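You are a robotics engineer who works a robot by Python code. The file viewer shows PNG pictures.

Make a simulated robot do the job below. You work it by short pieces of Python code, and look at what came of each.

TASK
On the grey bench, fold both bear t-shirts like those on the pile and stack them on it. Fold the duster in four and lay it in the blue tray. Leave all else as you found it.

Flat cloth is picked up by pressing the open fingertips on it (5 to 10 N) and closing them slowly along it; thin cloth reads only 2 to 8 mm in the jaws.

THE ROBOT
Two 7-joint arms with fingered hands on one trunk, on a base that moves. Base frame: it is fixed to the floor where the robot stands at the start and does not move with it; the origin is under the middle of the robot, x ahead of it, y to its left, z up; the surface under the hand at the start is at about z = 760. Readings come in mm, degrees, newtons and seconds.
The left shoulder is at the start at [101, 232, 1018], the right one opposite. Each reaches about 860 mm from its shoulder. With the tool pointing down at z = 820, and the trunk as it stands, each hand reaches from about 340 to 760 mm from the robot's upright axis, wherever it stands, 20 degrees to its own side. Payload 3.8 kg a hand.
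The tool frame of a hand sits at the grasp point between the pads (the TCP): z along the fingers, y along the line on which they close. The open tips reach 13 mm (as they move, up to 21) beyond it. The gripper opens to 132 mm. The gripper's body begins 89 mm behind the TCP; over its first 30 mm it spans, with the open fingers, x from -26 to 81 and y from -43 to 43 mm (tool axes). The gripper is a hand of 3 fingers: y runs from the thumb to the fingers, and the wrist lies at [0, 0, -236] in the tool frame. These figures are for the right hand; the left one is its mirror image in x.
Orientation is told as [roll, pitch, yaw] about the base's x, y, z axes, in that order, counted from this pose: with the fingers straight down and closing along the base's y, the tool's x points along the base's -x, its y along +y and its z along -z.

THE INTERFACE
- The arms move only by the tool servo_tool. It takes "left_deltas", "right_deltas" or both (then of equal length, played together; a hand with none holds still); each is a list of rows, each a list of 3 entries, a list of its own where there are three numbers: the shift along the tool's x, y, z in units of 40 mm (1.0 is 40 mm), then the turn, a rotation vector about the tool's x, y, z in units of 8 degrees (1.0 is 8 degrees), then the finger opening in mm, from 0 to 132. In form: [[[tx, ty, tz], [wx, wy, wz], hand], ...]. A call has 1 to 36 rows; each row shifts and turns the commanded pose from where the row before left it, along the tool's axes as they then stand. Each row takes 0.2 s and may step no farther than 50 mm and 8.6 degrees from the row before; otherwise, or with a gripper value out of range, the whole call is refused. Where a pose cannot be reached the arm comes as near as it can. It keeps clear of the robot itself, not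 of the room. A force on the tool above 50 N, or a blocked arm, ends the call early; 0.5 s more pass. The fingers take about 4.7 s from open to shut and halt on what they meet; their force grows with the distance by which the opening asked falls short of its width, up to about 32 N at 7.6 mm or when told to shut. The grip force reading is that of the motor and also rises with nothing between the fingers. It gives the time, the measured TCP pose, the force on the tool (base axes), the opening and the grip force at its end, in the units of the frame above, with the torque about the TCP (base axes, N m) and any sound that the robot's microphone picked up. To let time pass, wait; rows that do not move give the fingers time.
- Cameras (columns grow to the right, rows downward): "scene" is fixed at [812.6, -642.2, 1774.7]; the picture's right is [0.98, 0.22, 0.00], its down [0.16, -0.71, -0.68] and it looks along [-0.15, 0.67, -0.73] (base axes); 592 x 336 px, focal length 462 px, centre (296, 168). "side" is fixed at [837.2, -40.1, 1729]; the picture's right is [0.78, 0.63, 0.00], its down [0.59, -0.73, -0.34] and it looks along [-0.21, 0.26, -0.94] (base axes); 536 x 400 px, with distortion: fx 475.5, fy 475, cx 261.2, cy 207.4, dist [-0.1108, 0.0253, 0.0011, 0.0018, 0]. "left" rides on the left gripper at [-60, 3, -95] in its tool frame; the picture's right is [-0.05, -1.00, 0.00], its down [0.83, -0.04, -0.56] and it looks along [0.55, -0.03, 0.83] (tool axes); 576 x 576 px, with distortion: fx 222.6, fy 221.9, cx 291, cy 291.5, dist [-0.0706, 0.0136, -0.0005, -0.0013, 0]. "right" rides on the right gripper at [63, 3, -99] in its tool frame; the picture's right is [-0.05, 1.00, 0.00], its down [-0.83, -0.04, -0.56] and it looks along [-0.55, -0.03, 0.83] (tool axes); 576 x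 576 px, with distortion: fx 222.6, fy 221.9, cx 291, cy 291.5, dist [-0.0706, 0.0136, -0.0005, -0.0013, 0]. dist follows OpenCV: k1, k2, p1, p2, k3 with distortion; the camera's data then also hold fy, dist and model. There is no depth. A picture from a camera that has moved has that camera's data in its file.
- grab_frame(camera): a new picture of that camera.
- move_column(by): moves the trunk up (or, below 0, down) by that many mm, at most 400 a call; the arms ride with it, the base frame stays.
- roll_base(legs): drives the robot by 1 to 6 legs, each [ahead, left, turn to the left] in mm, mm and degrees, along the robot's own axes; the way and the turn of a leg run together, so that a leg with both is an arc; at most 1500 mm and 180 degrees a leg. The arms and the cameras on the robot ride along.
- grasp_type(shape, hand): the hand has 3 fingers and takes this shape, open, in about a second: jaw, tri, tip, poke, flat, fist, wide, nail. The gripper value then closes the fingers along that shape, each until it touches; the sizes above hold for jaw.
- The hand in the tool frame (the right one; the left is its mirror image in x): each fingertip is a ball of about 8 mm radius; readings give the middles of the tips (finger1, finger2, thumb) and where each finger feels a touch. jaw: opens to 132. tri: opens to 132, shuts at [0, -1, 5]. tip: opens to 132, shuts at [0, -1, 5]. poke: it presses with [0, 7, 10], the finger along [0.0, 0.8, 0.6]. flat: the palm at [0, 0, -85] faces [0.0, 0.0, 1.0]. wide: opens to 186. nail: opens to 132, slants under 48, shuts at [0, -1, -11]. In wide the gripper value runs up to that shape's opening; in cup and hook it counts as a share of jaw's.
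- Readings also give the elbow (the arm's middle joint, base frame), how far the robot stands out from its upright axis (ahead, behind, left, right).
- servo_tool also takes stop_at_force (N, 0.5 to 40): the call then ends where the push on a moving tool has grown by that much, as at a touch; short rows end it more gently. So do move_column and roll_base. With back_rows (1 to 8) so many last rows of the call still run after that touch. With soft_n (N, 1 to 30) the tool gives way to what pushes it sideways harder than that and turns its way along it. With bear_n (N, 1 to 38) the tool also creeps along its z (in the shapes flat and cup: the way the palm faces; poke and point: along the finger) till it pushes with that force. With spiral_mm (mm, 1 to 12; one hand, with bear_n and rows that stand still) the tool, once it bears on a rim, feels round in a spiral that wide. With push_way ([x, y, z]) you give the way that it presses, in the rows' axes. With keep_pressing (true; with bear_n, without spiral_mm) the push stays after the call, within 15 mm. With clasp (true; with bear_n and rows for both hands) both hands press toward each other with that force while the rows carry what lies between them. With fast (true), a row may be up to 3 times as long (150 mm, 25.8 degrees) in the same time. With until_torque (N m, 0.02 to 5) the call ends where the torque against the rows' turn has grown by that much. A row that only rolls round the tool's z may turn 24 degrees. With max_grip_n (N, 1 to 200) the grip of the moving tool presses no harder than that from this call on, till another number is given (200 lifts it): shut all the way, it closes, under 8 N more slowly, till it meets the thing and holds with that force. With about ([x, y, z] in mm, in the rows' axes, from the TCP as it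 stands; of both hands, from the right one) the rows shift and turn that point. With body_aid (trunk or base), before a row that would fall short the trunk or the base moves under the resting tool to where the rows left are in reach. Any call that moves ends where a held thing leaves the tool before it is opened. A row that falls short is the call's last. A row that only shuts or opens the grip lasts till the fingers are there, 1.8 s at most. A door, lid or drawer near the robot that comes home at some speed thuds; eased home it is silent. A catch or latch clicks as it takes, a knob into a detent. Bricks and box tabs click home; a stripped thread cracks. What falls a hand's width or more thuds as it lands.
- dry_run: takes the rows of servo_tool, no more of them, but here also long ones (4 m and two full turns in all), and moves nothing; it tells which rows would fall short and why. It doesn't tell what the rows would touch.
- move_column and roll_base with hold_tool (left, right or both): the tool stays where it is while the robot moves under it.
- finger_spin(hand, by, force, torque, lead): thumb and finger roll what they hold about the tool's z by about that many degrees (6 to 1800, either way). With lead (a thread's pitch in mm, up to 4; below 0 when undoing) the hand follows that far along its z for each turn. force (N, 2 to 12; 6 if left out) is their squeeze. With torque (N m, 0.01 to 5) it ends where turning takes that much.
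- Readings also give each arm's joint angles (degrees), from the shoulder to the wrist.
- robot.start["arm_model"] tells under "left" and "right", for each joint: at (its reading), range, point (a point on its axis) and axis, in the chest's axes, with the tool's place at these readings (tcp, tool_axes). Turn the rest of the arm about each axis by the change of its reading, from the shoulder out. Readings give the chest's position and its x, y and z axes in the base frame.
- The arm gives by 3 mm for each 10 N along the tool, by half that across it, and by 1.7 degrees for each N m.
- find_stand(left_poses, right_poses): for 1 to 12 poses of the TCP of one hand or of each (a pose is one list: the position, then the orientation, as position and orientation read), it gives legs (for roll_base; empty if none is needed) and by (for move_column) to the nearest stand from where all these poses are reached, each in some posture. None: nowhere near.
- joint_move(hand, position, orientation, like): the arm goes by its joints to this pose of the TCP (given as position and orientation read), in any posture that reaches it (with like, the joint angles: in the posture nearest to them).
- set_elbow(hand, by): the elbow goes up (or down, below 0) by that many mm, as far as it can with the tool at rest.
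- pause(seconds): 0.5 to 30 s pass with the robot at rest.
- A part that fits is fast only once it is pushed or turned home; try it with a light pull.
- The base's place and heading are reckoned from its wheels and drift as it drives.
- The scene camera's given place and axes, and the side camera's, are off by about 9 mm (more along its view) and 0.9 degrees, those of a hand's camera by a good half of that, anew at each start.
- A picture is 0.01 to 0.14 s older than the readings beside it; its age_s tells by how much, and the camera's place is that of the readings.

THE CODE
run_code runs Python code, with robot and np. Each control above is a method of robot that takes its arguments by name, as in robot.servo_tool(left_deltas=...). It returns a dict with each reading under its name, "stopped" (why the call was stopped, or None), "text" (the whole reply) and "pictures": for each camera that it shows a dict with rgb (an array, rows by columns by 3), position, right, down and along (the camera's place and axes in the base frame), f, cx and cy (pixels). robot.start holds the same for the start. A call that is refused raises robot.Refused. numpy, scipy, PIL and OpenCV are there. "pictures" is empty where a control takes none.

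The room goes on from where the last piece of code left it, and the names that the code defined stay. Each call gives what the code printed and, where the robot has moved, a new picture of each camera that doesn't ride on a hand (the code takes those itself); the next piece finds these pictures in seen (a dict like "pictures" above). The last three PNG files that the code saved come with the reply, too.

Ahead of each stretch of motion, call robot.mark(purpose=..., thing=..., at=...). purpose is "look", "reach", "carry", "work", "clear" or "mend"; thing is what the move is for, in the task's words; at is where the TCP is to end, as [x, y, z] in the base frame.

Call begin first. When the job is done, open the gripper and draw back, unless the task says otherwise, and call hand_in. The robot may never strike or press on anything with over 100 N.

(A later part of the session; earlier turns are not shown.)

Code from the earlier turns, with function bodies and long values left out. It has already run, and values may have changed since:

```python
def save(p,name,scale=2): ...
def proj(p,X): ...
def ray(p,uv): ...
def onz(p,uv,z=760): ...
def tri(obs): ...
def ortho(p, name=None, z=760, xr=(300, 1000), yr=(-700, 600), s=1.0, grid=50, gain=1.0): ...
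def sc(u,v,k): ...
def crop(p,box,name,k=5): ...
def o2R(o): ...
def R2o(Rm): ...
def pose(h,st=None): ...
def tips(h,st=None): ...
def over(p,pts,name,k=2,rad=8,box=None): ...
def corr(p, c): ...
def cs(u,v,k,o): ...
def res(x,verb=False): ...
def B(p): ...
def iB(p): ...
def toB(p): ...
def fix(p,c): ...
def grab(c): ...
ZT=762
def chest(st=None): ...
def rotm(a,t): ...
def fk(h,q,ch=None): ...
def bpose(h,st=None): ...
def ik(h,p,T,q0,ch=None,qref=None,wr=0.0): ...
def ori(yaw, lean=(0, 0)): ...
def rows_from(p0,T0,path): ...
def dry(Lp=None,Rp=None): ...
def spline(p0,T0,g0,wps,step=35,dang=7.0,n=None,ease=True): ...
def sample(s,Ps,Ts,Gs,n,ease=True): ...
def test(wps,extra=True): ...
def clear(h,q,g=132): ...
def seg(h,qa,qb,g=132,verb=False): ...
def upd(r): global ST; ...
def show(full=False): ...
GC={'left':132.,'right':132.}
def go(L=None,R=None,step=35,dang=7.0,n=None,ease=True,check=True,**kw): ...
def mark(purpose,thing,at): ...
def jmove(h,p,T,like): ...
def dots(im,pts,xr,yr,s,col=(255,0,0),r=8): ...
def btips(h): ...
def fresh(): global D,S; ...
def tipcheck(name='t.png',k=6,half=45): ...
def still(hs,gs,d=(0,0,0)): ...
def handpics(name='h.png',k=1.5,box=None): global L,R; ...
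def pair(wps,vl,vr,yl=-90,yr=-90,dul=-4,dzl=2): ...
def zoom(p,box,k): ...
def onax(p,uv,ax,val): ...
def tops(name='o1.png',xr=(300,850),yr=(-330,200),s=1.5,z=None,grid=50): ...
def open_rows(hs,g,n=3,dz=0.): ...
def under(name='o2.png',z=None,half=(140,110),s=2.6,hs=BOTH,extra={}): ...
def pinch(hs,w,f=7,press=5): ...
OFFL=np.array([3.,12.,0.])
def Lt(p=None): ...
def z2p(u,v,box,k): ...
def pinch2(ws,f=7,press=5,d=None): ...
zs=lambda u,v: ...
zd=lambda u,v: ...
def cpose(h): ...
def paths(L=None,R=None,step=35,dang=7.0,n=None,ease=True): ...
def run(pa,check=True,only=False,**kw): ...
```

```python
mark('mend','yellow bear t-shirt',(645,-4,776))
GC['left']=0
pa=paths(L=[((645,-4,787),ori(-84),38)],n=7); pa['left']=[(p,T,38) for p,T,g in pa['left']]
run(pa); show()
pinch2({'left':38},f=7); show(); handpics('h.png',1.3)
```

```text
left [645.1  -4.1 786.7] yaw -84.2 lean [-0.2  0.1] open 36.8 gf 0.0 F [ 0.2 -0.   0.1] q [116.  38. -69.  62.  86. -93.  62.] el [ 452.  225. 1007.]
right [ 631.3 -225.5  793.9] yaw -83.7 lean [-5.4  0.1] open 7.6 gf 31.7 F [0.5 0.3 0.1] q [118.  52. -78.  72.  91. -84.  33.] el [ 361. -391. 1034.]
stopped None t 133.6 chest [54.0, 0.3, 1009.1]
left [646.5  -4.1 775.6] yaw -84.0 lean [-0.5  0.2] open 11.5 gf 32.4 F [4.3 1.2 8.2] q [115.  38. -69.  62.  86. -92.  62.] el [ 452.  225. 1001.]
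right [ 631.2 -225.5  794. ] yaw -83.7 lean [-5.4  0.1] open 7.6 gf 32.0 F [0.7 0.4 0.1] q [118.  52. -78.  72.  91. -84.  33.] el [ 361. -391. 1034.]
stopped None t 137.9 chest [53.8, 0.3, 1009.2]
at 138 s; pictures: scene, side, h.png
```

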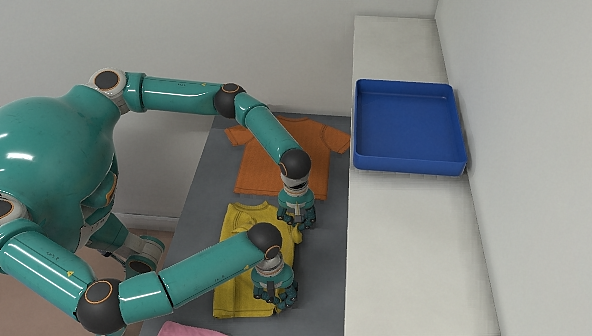

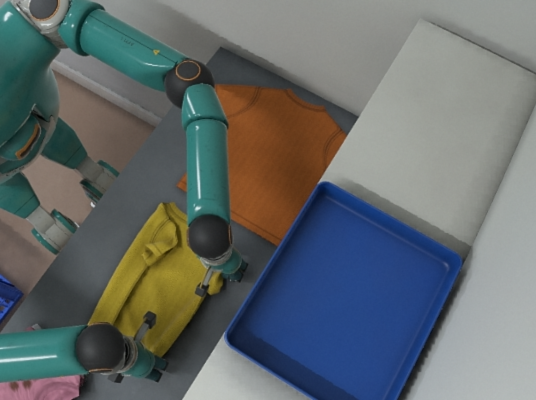

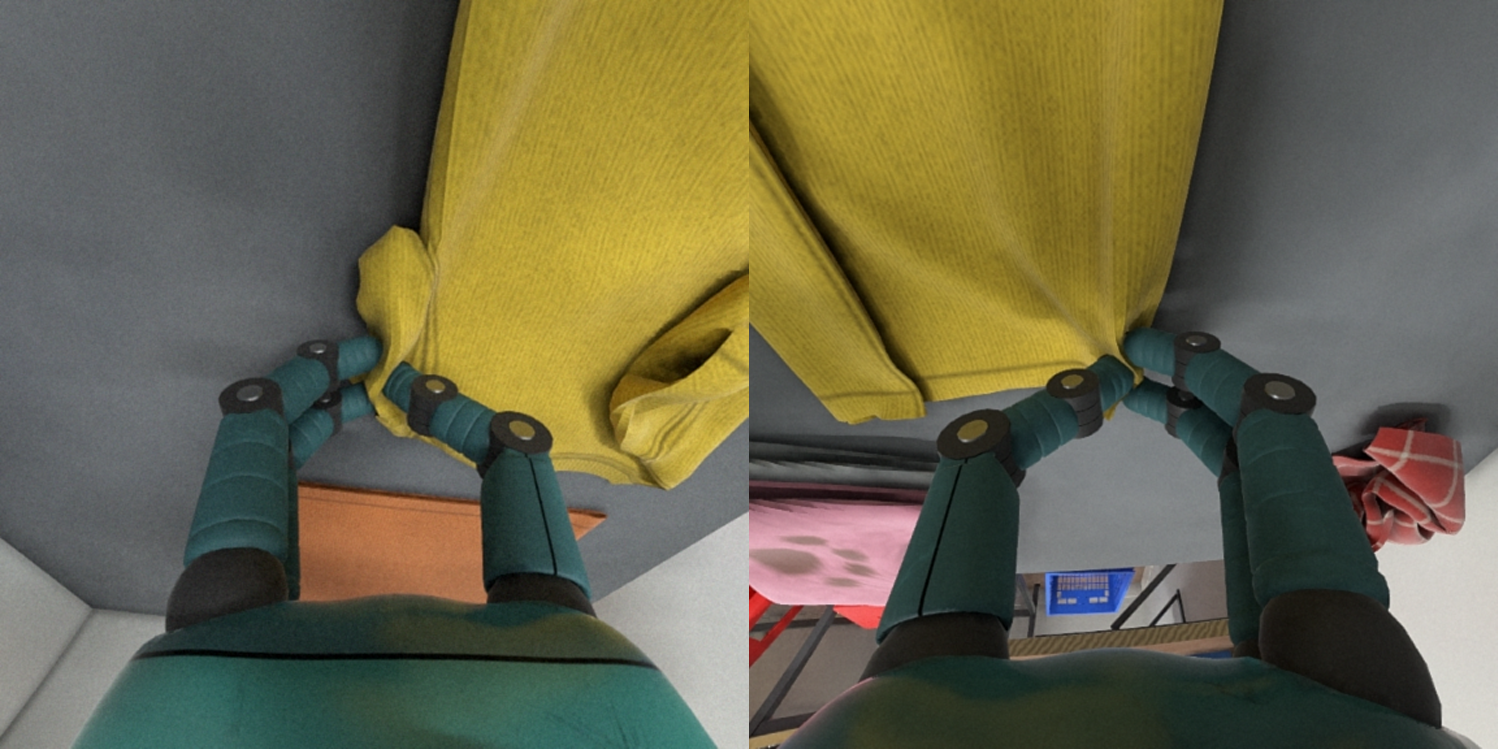

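```python
mark('work','yellow bear t-shirt',(604,-228,790))
go(L=[((640,-4,800),ori(-84,(-4,0)),0),((605,-7,816),ori(-84,(-12,0)),0),((564,-11,798),ori(-84,(-22,0)),0)],
   R=[((628,-226,796),ori(-84,(-8,0)),0),((617,-227,796),ori(-84,(-14,0)),0),((604,-228,790),ori(-84,(-22,0)),0)],step=12,dang=5)
show(); handpics('h.png',1.3); fresh(); tops(xr=(300,780),yr=(-300,150),s=1.9); under(half=(170,100),s=2.8)
```

```text
left [564.5  -9.9 797.7] yaw -83.7 lean [-21.5  -0.2] open 8.2 gf 32.0 F [0.1 0.2 0.3] q [114.  49. -72. 106.  68. -91.  95.] el [ 446.  287. 1012.]
right [ 604.  -228.3  790.3] yaw -83.6 lean [-21.9  -0. ] open 5.6 gf 31.9 F [ 0.7 -0.1  0.7] q [114.  64. -78. 100.  75. -72.  52.] el [ 319. -453. 1035.]
stopped None t 140.8 chest [53.7, 0.0, 1010.3]
at 141 s; pictures: scene, side, h.png, o1.png, o2.png
```

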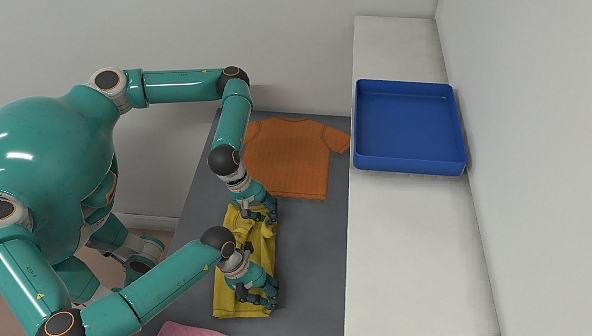

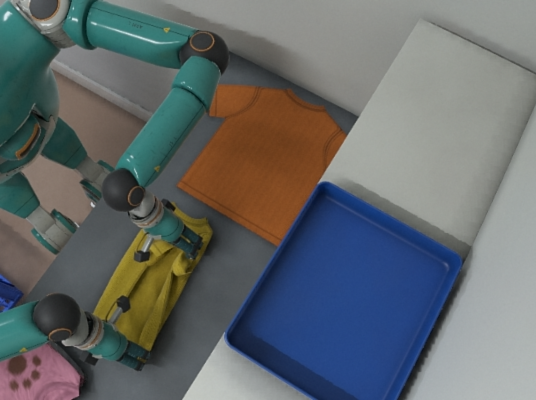

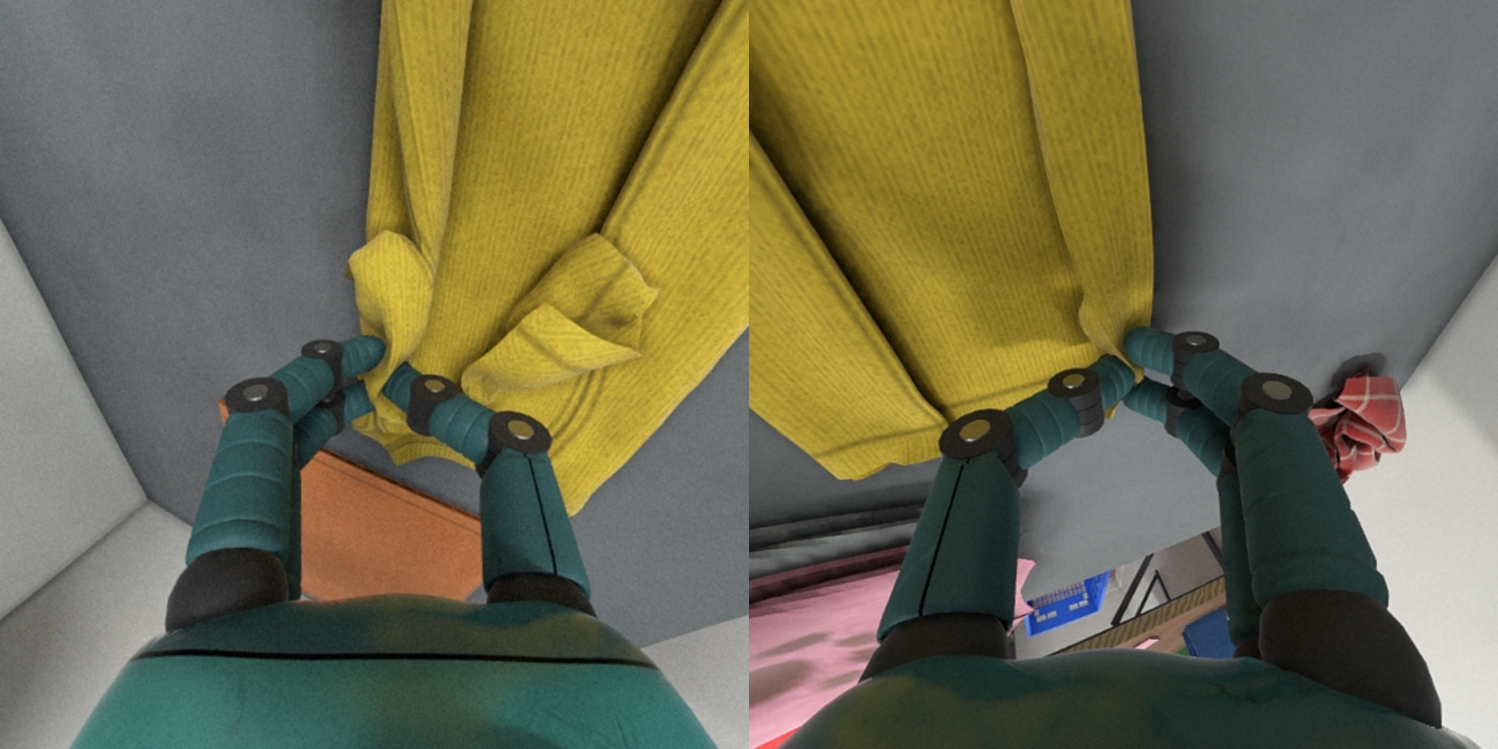

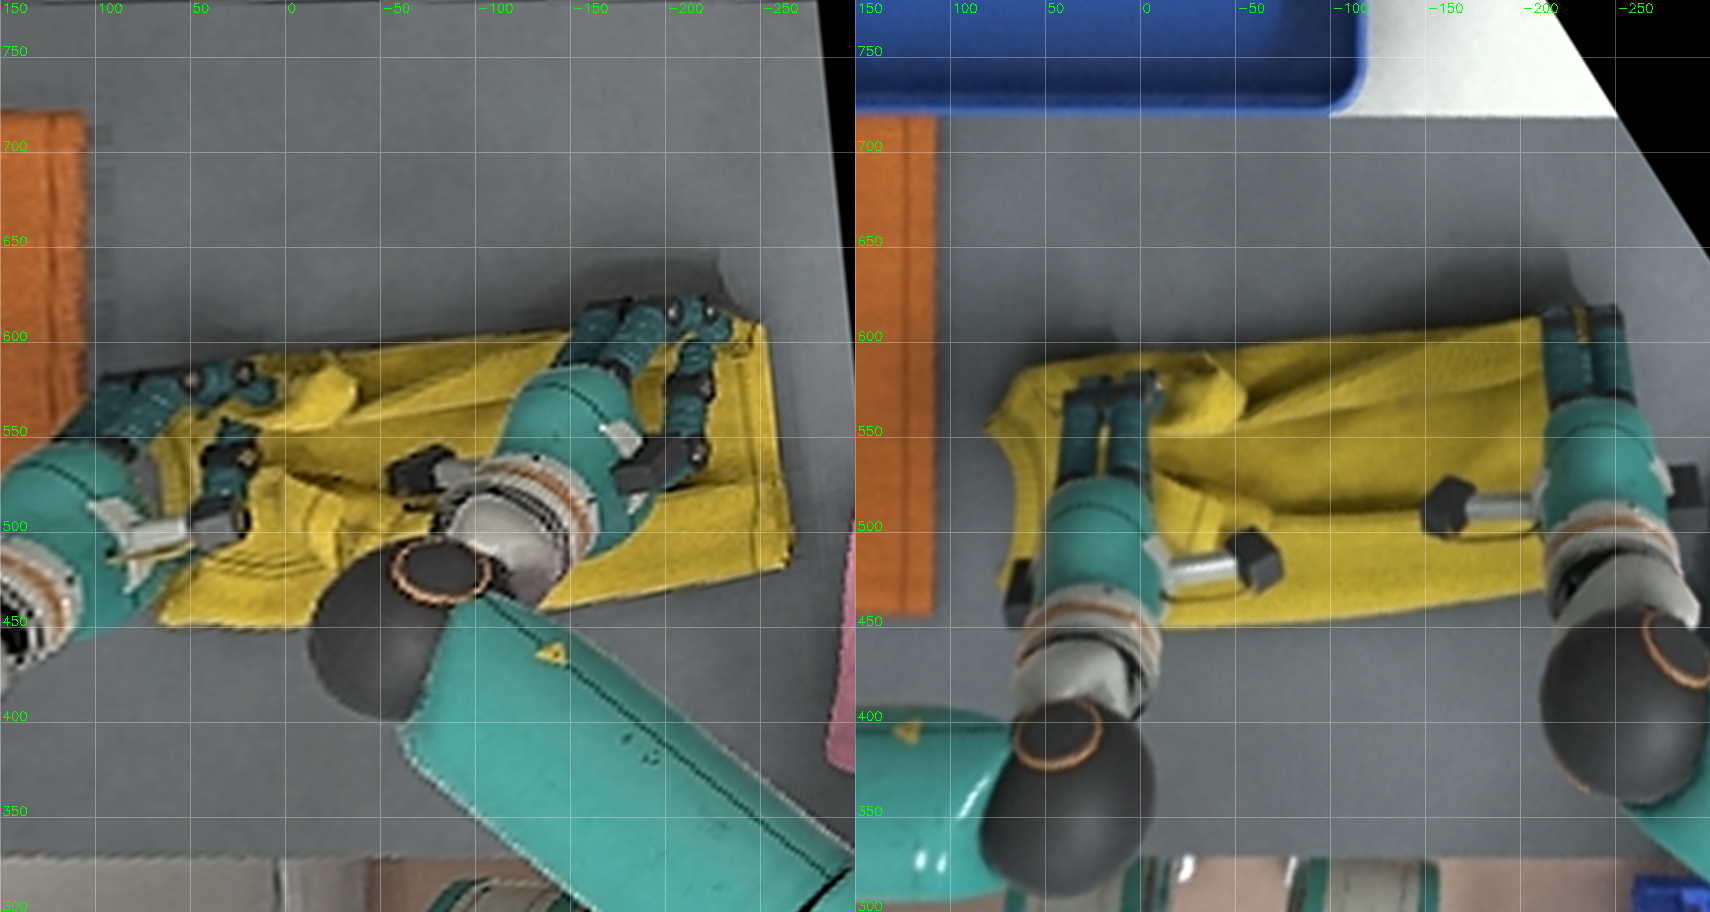

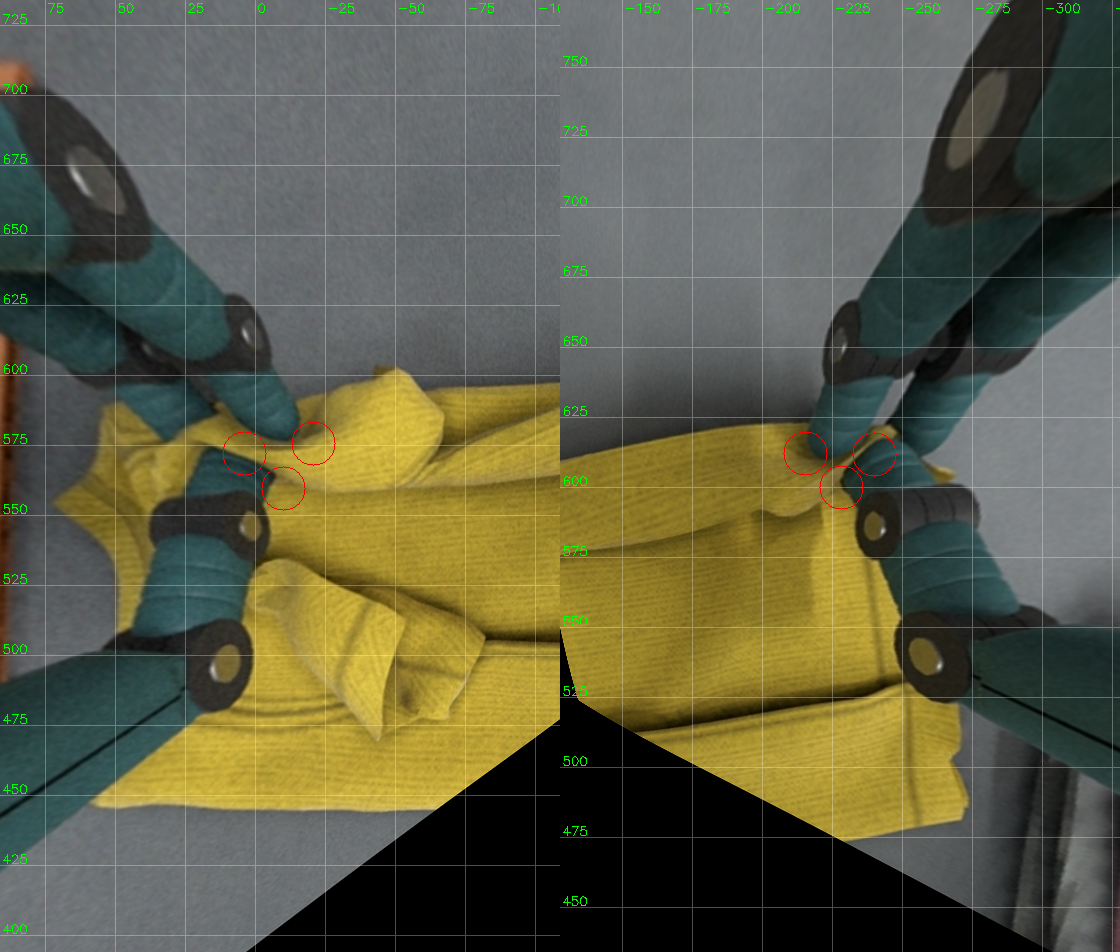

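```python
mark('clear','yellow bear t-shirt',(540,-225,850))
r=upd(robot.servo_tool(**{**still(['left'],[26]),**still(['right'],[24])})); GC.update(left=26,right=24)
go(L=[((540,-14,796),ori(-84,(-12,0)),26),((515,-14,800),ori(-84,(-3,0)),26),((520,10,850),ori(-100,(0,0)),34),((565,40,880),ori(-150,(5,0)),36)],
   R=[((582,-231,788),ori(-84,(-12,0)),24),((555,-233,790),ori(-84,(-3,0)),24),((530,-228,835),ori(-75,(0,0)),34),((470,-170,885),ori(-40,(-5,0)),36)],step=22,dang=7)
show(); handpics('h.png',1.3); fresh(); tops(xr=(380,700),yr=(-300,120),s=2.1)
```

```text
left [564.6  40.1 879.9] yaw -149.9 lean [5.1 0.2] open 34.9 gf 0.1 F [0. 0. 0.] q [ 121.   53.  -67.   84.  101. -102.    7.] el [ 441.  295. 1057.]
right [ 469.3 -170.3  884.6] yaw -39.9 lean [-5.2  0.2] open 35.0 gf 0.1 F [ 0.6 -0.1  0.4] q [125.  64. -71. 112. 100. -93.  20.] el [ 321. -439. 1087.]
stopped None t 145.2 chest [53.8, 0.2, 1009.0]
at 145 s; pictures: scene, side, h.png, o1.png
```

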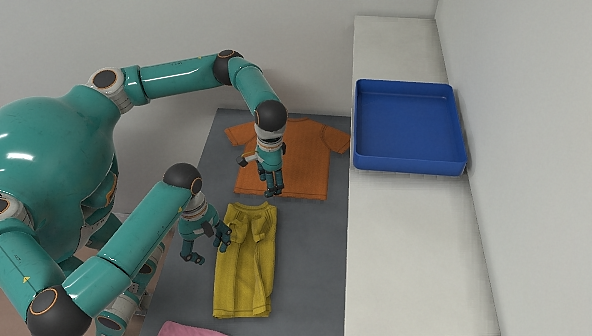

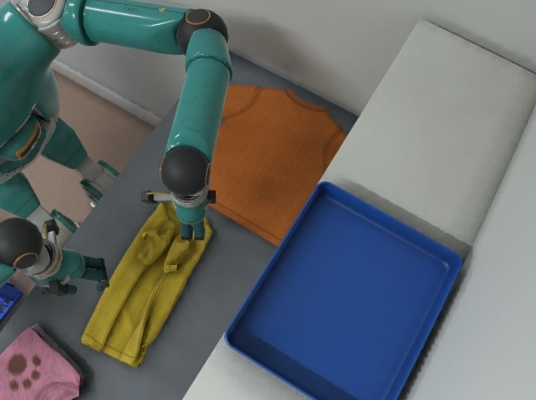

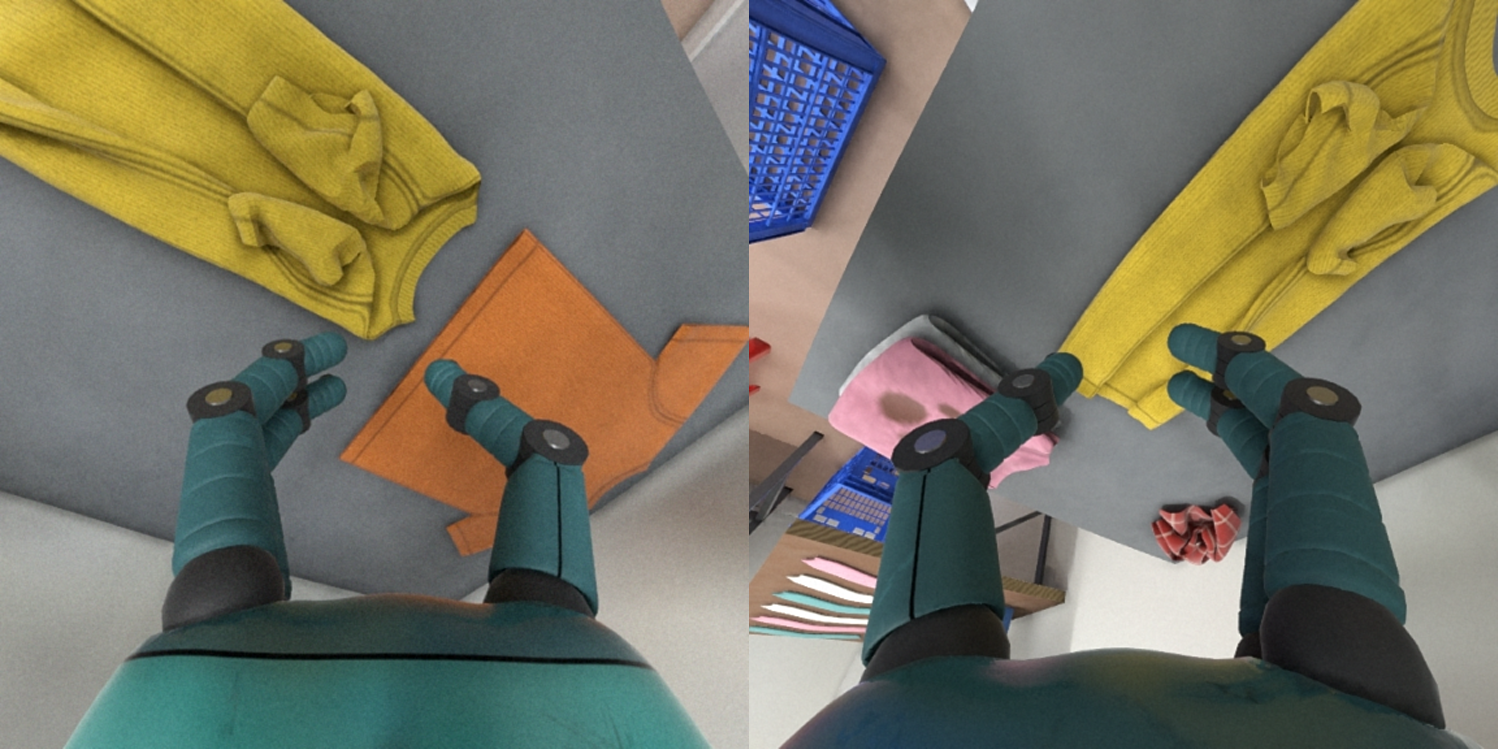

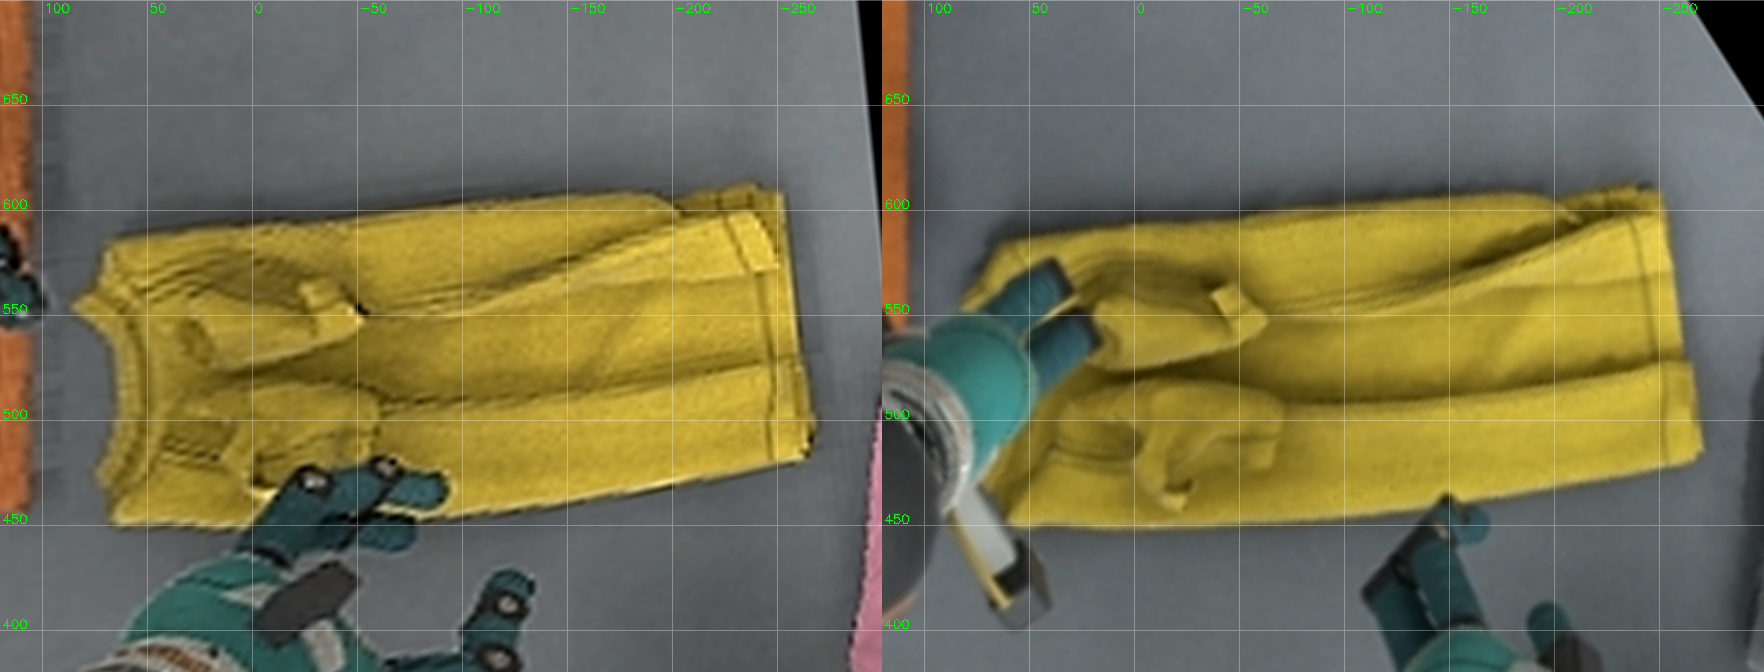

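```python
def sw(u,v): return (u-OFFL[0],v-OFFL[1])
for yl,ll,lr in ((-176,7,-10),(-176,4,-14),(-8,6,-8)):
    Lp=[((*sw(572,41),830),ori(yl,(ll,0)),36),((*sw(572,41),780),ori(yl,(ll,0)),36),((*sw(580,-80),870),ori(yl,(ll,4)),0),((*sw(594,-189),800),ori(yl,(ll-4,8)),0),((*sw(598,-260),800),ori(yl,(ll-8,14)),30)]
    Rp=[((466,36,830),ori(4,(lr,0)),36),((466,36,780),ori(4,(lr,0)),36),((474,-90,870),ori(5,(lr,-8)),0),((489,-203,800),ori(7,(lr,-15)),0),((495,-270,810),ori(7,(lr-5,-5)),30)]
    print(yl,ll,lr,dry(Lp,Rp)[:400])
```

```text
-176 7 -10 left hand would fall short: row 5 (row 5: the arm is stretched; short by 34.0 mm and 3.0 degrees; no clear posture reaches the last pose from here; it does with the base 0.0 mm ahead and -100.0 to the left and the trunk moved by -150.0; it does with the tool turned by [-8.0, -12.0, 3.0] degrees about the base axes; with body_aid the robot looks for a place from which the rows are in reach)
-176 4 -14 left hand would fall short: row 5 (row 5: the arm is stretched; short by 6.0 mm and 0.0 degrees; the last pose is in reach with the trunk moved by -200.0 mm; with body_aid the robot looks for a place from which the rows are in reach)
-8 6 -8 left hand would fall short: row 5 (row 5: the arm is stretched; short by 24.0 mm and 2.0 degrees; no clear posture reaches the last pose from here; it does with the base 0.0 mm ahead and -100.0 to the left; it does with the tool turned by [-11.0, -10.0, 2.0] degrees about the base axes; with body_aid the robot looks for a place from which the rows are in reach)
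at 145 s; pictures: scene, side
```

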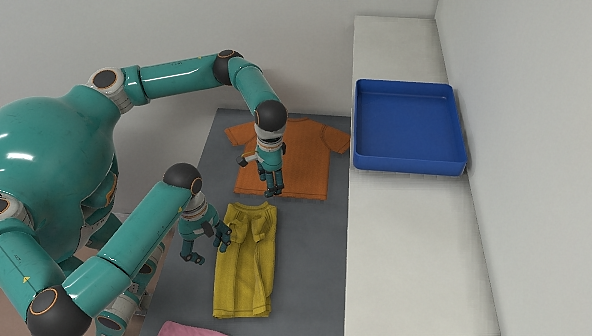

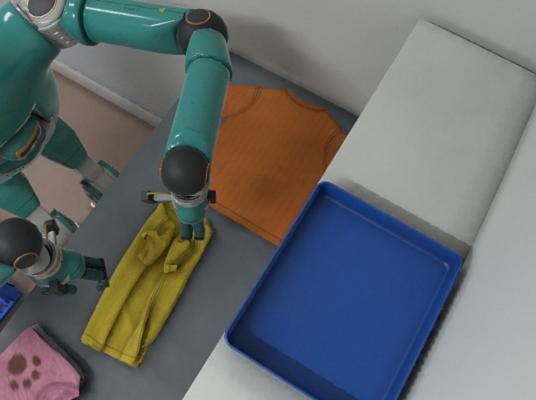

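```python
mark('reach','yellow bear t-shirt',(466,36,780))
go(L=[((*sw(570,44),850),ori(-170,(5,0)),36),((*sw(572,41),815),ori(-176,(5,0)),36)],R=[((462,10,865),ori(-2,(-10,0)),36),((466,36,815),ori(4,(-10,0)),36)],step=30)
show(); handpics('h.png',1.3); under(half=(90,100),s=3.6,z=ZT+10)
```

```text
left [569.4  29.1 814.5] yaw -175.8 lean [ 4.9 -0. ] open 34.9 gf 0.0 F [-0.1  0.3  0. ] q [115.  50. -68.  84.  95. -98. -19.] el [ 445.  289. 1020.]
right [466.5  37.  815.2] yaw 4.1 lean [-9.9 -0.1] open 35.0 gf 0.0 F [ 0.9 -0.   1. ] q [127.  29. -78.  98.  87. -88.  -4.] el [ 393. -260. 1055.]
stopped None t 147.7 chest [53.9, -0.1, 1009.7]
at 148 s; pictures: scene, side, h.png, o2.png
```

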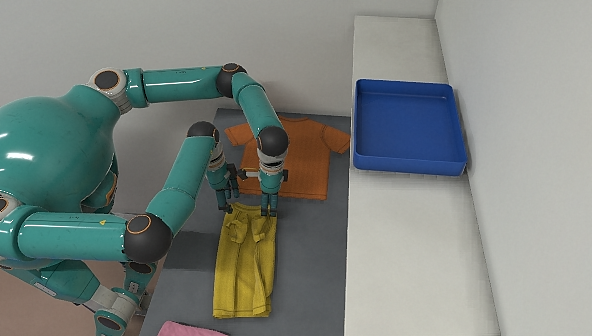

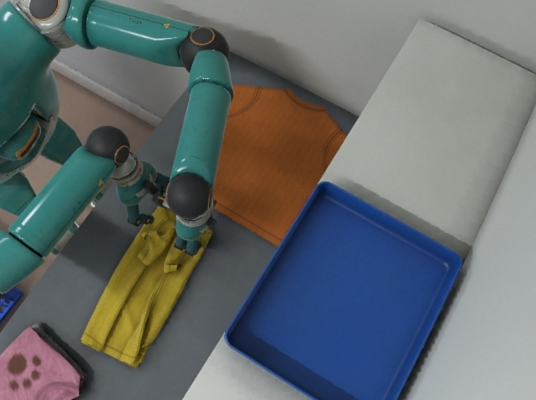

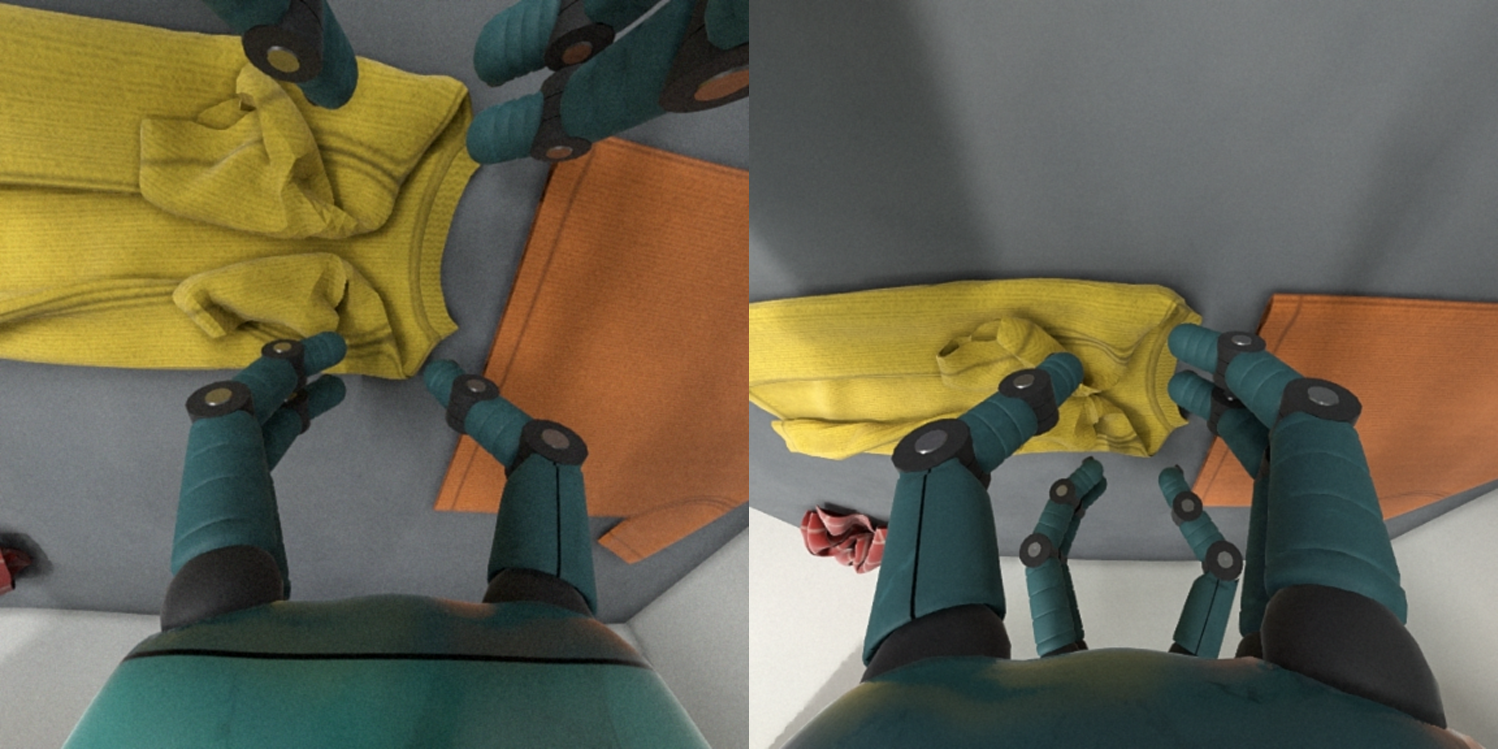

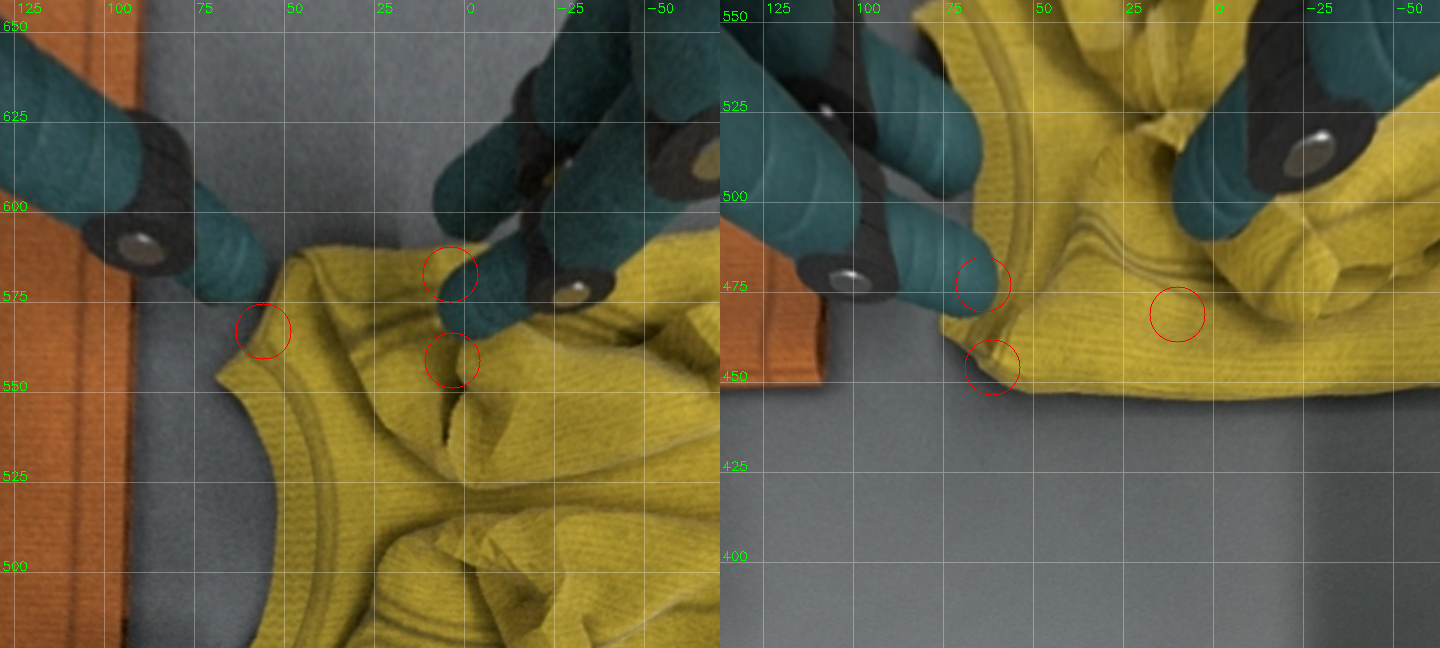

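```python
def pinch3(ws,f=7,press=5,keep=None):
    # keep: {hand: unit vector (bench) toward the finger that is to stand still}
    n=max(len(np.arange(w-4,11,-4)) for w in ws.values()); kw={}
    for h,w in ws.items():
        gs=list(np.arange(w-4,11,-4)); gs=[w]*(press+n-len(gs))+gs+[0,0]
        T=bpose(h)[1]; rows=[];g0=w
        for g in gs:
            d=np.array(keep[h],float)*(g0-max(g,4))/2 if keep and h in keep else np.zeros(3)
            g0=max(g,4); rows.append([[float(a) for a in T.T@d/40],[0,0,0],float(g)])
        kw[h+'_deltas']=rows
    r=upd(robot.servo_tool(**kw,bear_n=f))
    for h in ws: GC[h]=0
    return r
go(L=[((570,22,788),ori(-176,(5,0)),36)],R=[((467,30,787),ori(4,(-10,0)),36)],step=15)
mark('work','yellow bear t-shirt',(489,-200,800))
pinch3({'left':36,'right':36},f=8,keep={'left':(0.07,-1,0),'right':(0.07,-1,0)}); show(); handpics('h.png',1.3); fresh(); tops(xr=(380,700),yr=(-300,120),s=2.1)
```

```text
left [570.1   8.1 777. ] yaw -176.2 lean [ 4.7 -0.1] open 8.4 gf 32.3 F [-0.8  4.2  8.4] q [112.  46. -69.  81.  91. -95. -19.] el [448. 269. 999.]
right [470.2  16.5 775.5] yaw 3.7 lean [-10.1  -0.4] open 8.6 gf 32.1 F [-0.3  4.8  8.1] q [123.  32. -80. 101.  82. -85.  -4.] el [ 394. -282. 1031.]
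stopped None t 151.8 chest [52.7, 0.6, 1009.8]
at 153 s; pictures: scene, side, h.png, o1.png
```

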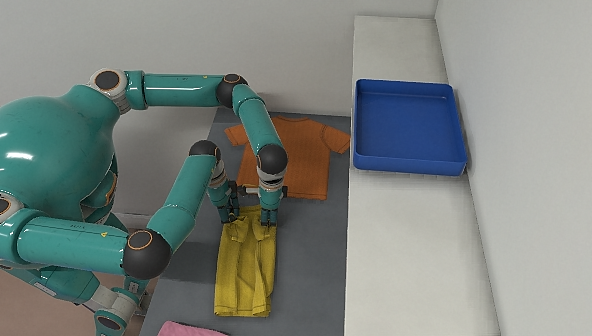

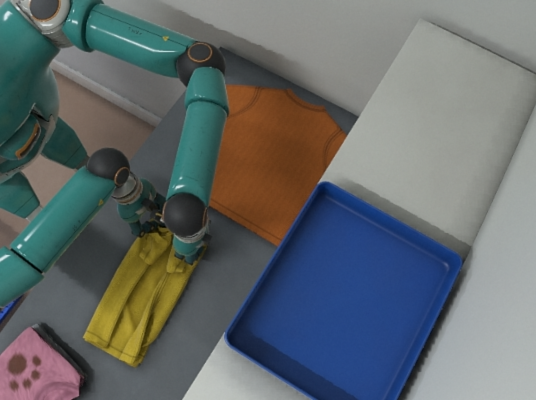

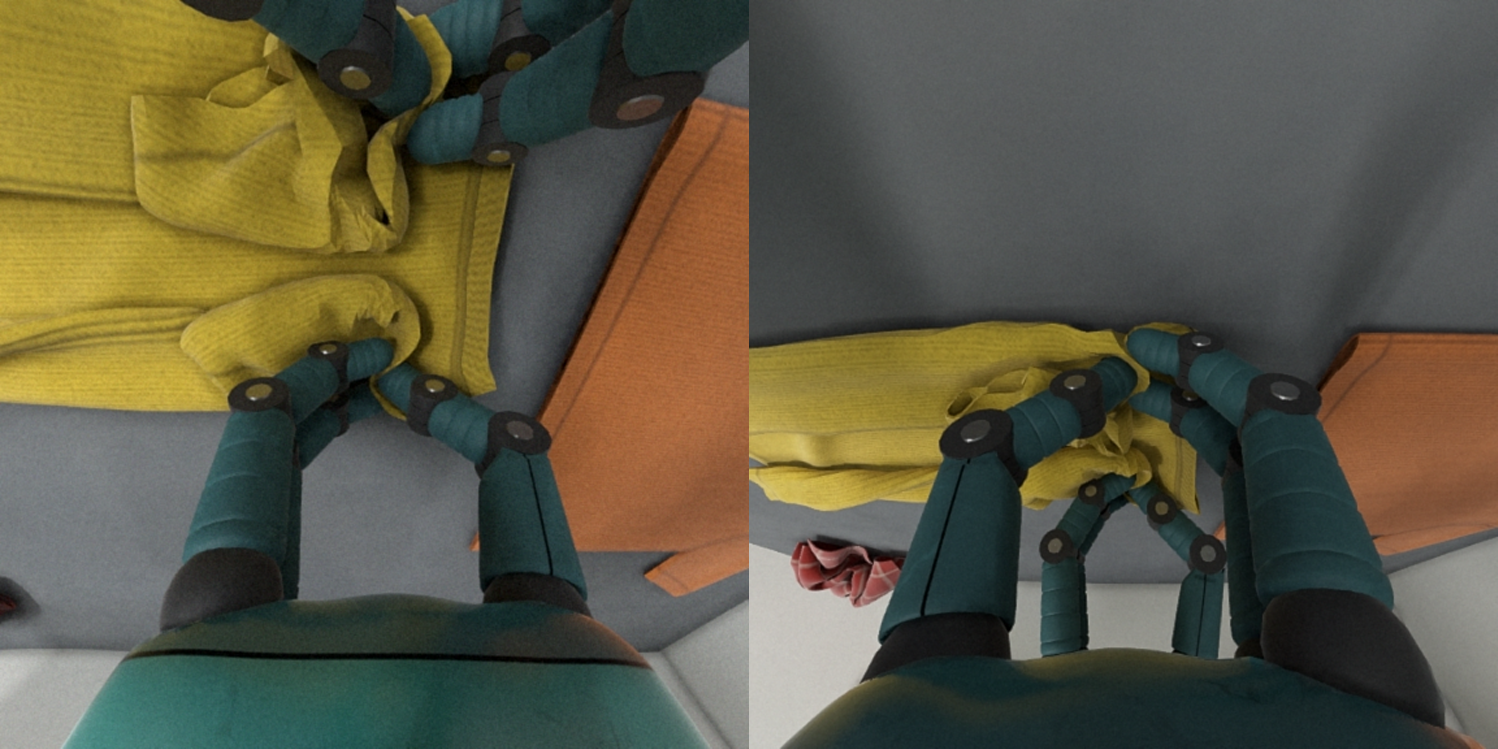

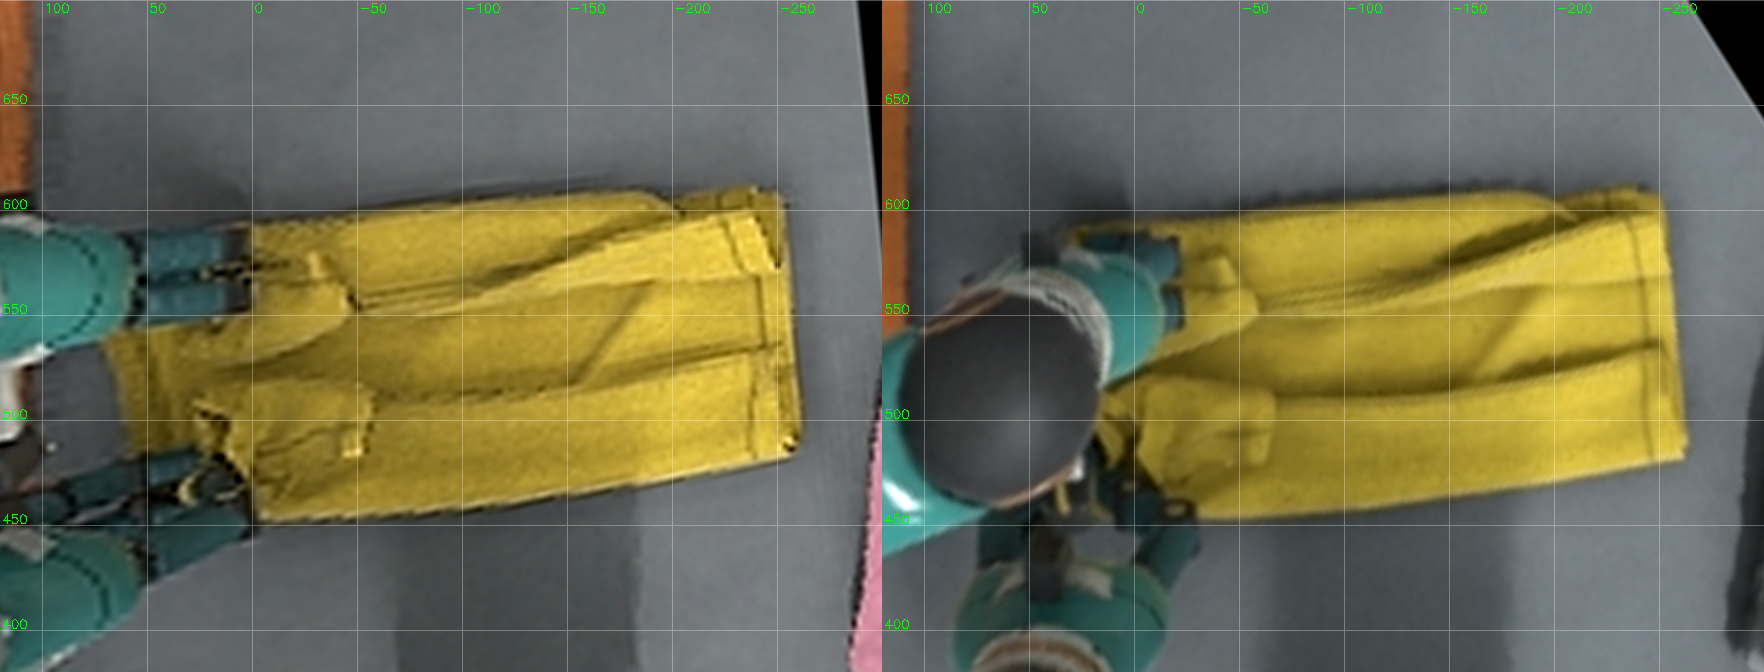

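```python
go(L=[((*sw(574,12),820),ori(-176,(5,-2)),0),((*sw(580,-55),868),ori(-175,(4,-4)),0),((*sw(588,-140),850),ori(-174,(2,0)),0),((*sw(594,-192),806),ori(-173,(0,4)),0)],
   R=[((471,8,818),ori(4,(-10,-3)),0),((476,-62,866),ori(5,(-11,-8)),0),((484,-151,848),ori(6,(-12,-12)),0),((490,-205,804),ori(7,(-14,-14)),0)],step=16)
show(); handpics('h.png',1.3); fresh(); tops(xr=(380,700),yr=(-300,120),s=2.1)
```

```text
left [ 590.6 -204.1  805. ] yaw -173.1 lean [0.1 3.8] open 6.7 gf 31.7 F [-0.4  0.  -0.1] q [128.   6. -69.  27.  88. -91. -28.] el [ 398.   40. 1024.]
right [ 490.8 -206.1  804.5] yaw 8.5 lean [-13.7 -13.2] open 7.1 gf 31.9 F [0.7 0.1 0.9] q [107.  77. -68. 120.  89. -70. -35.] el [ 264. -506. 1034.]
stopped None t 157.8 chest [54.2, 0.2, 1007.1]
at 158 s; pictures: scene, side, h.png, o1.png
```

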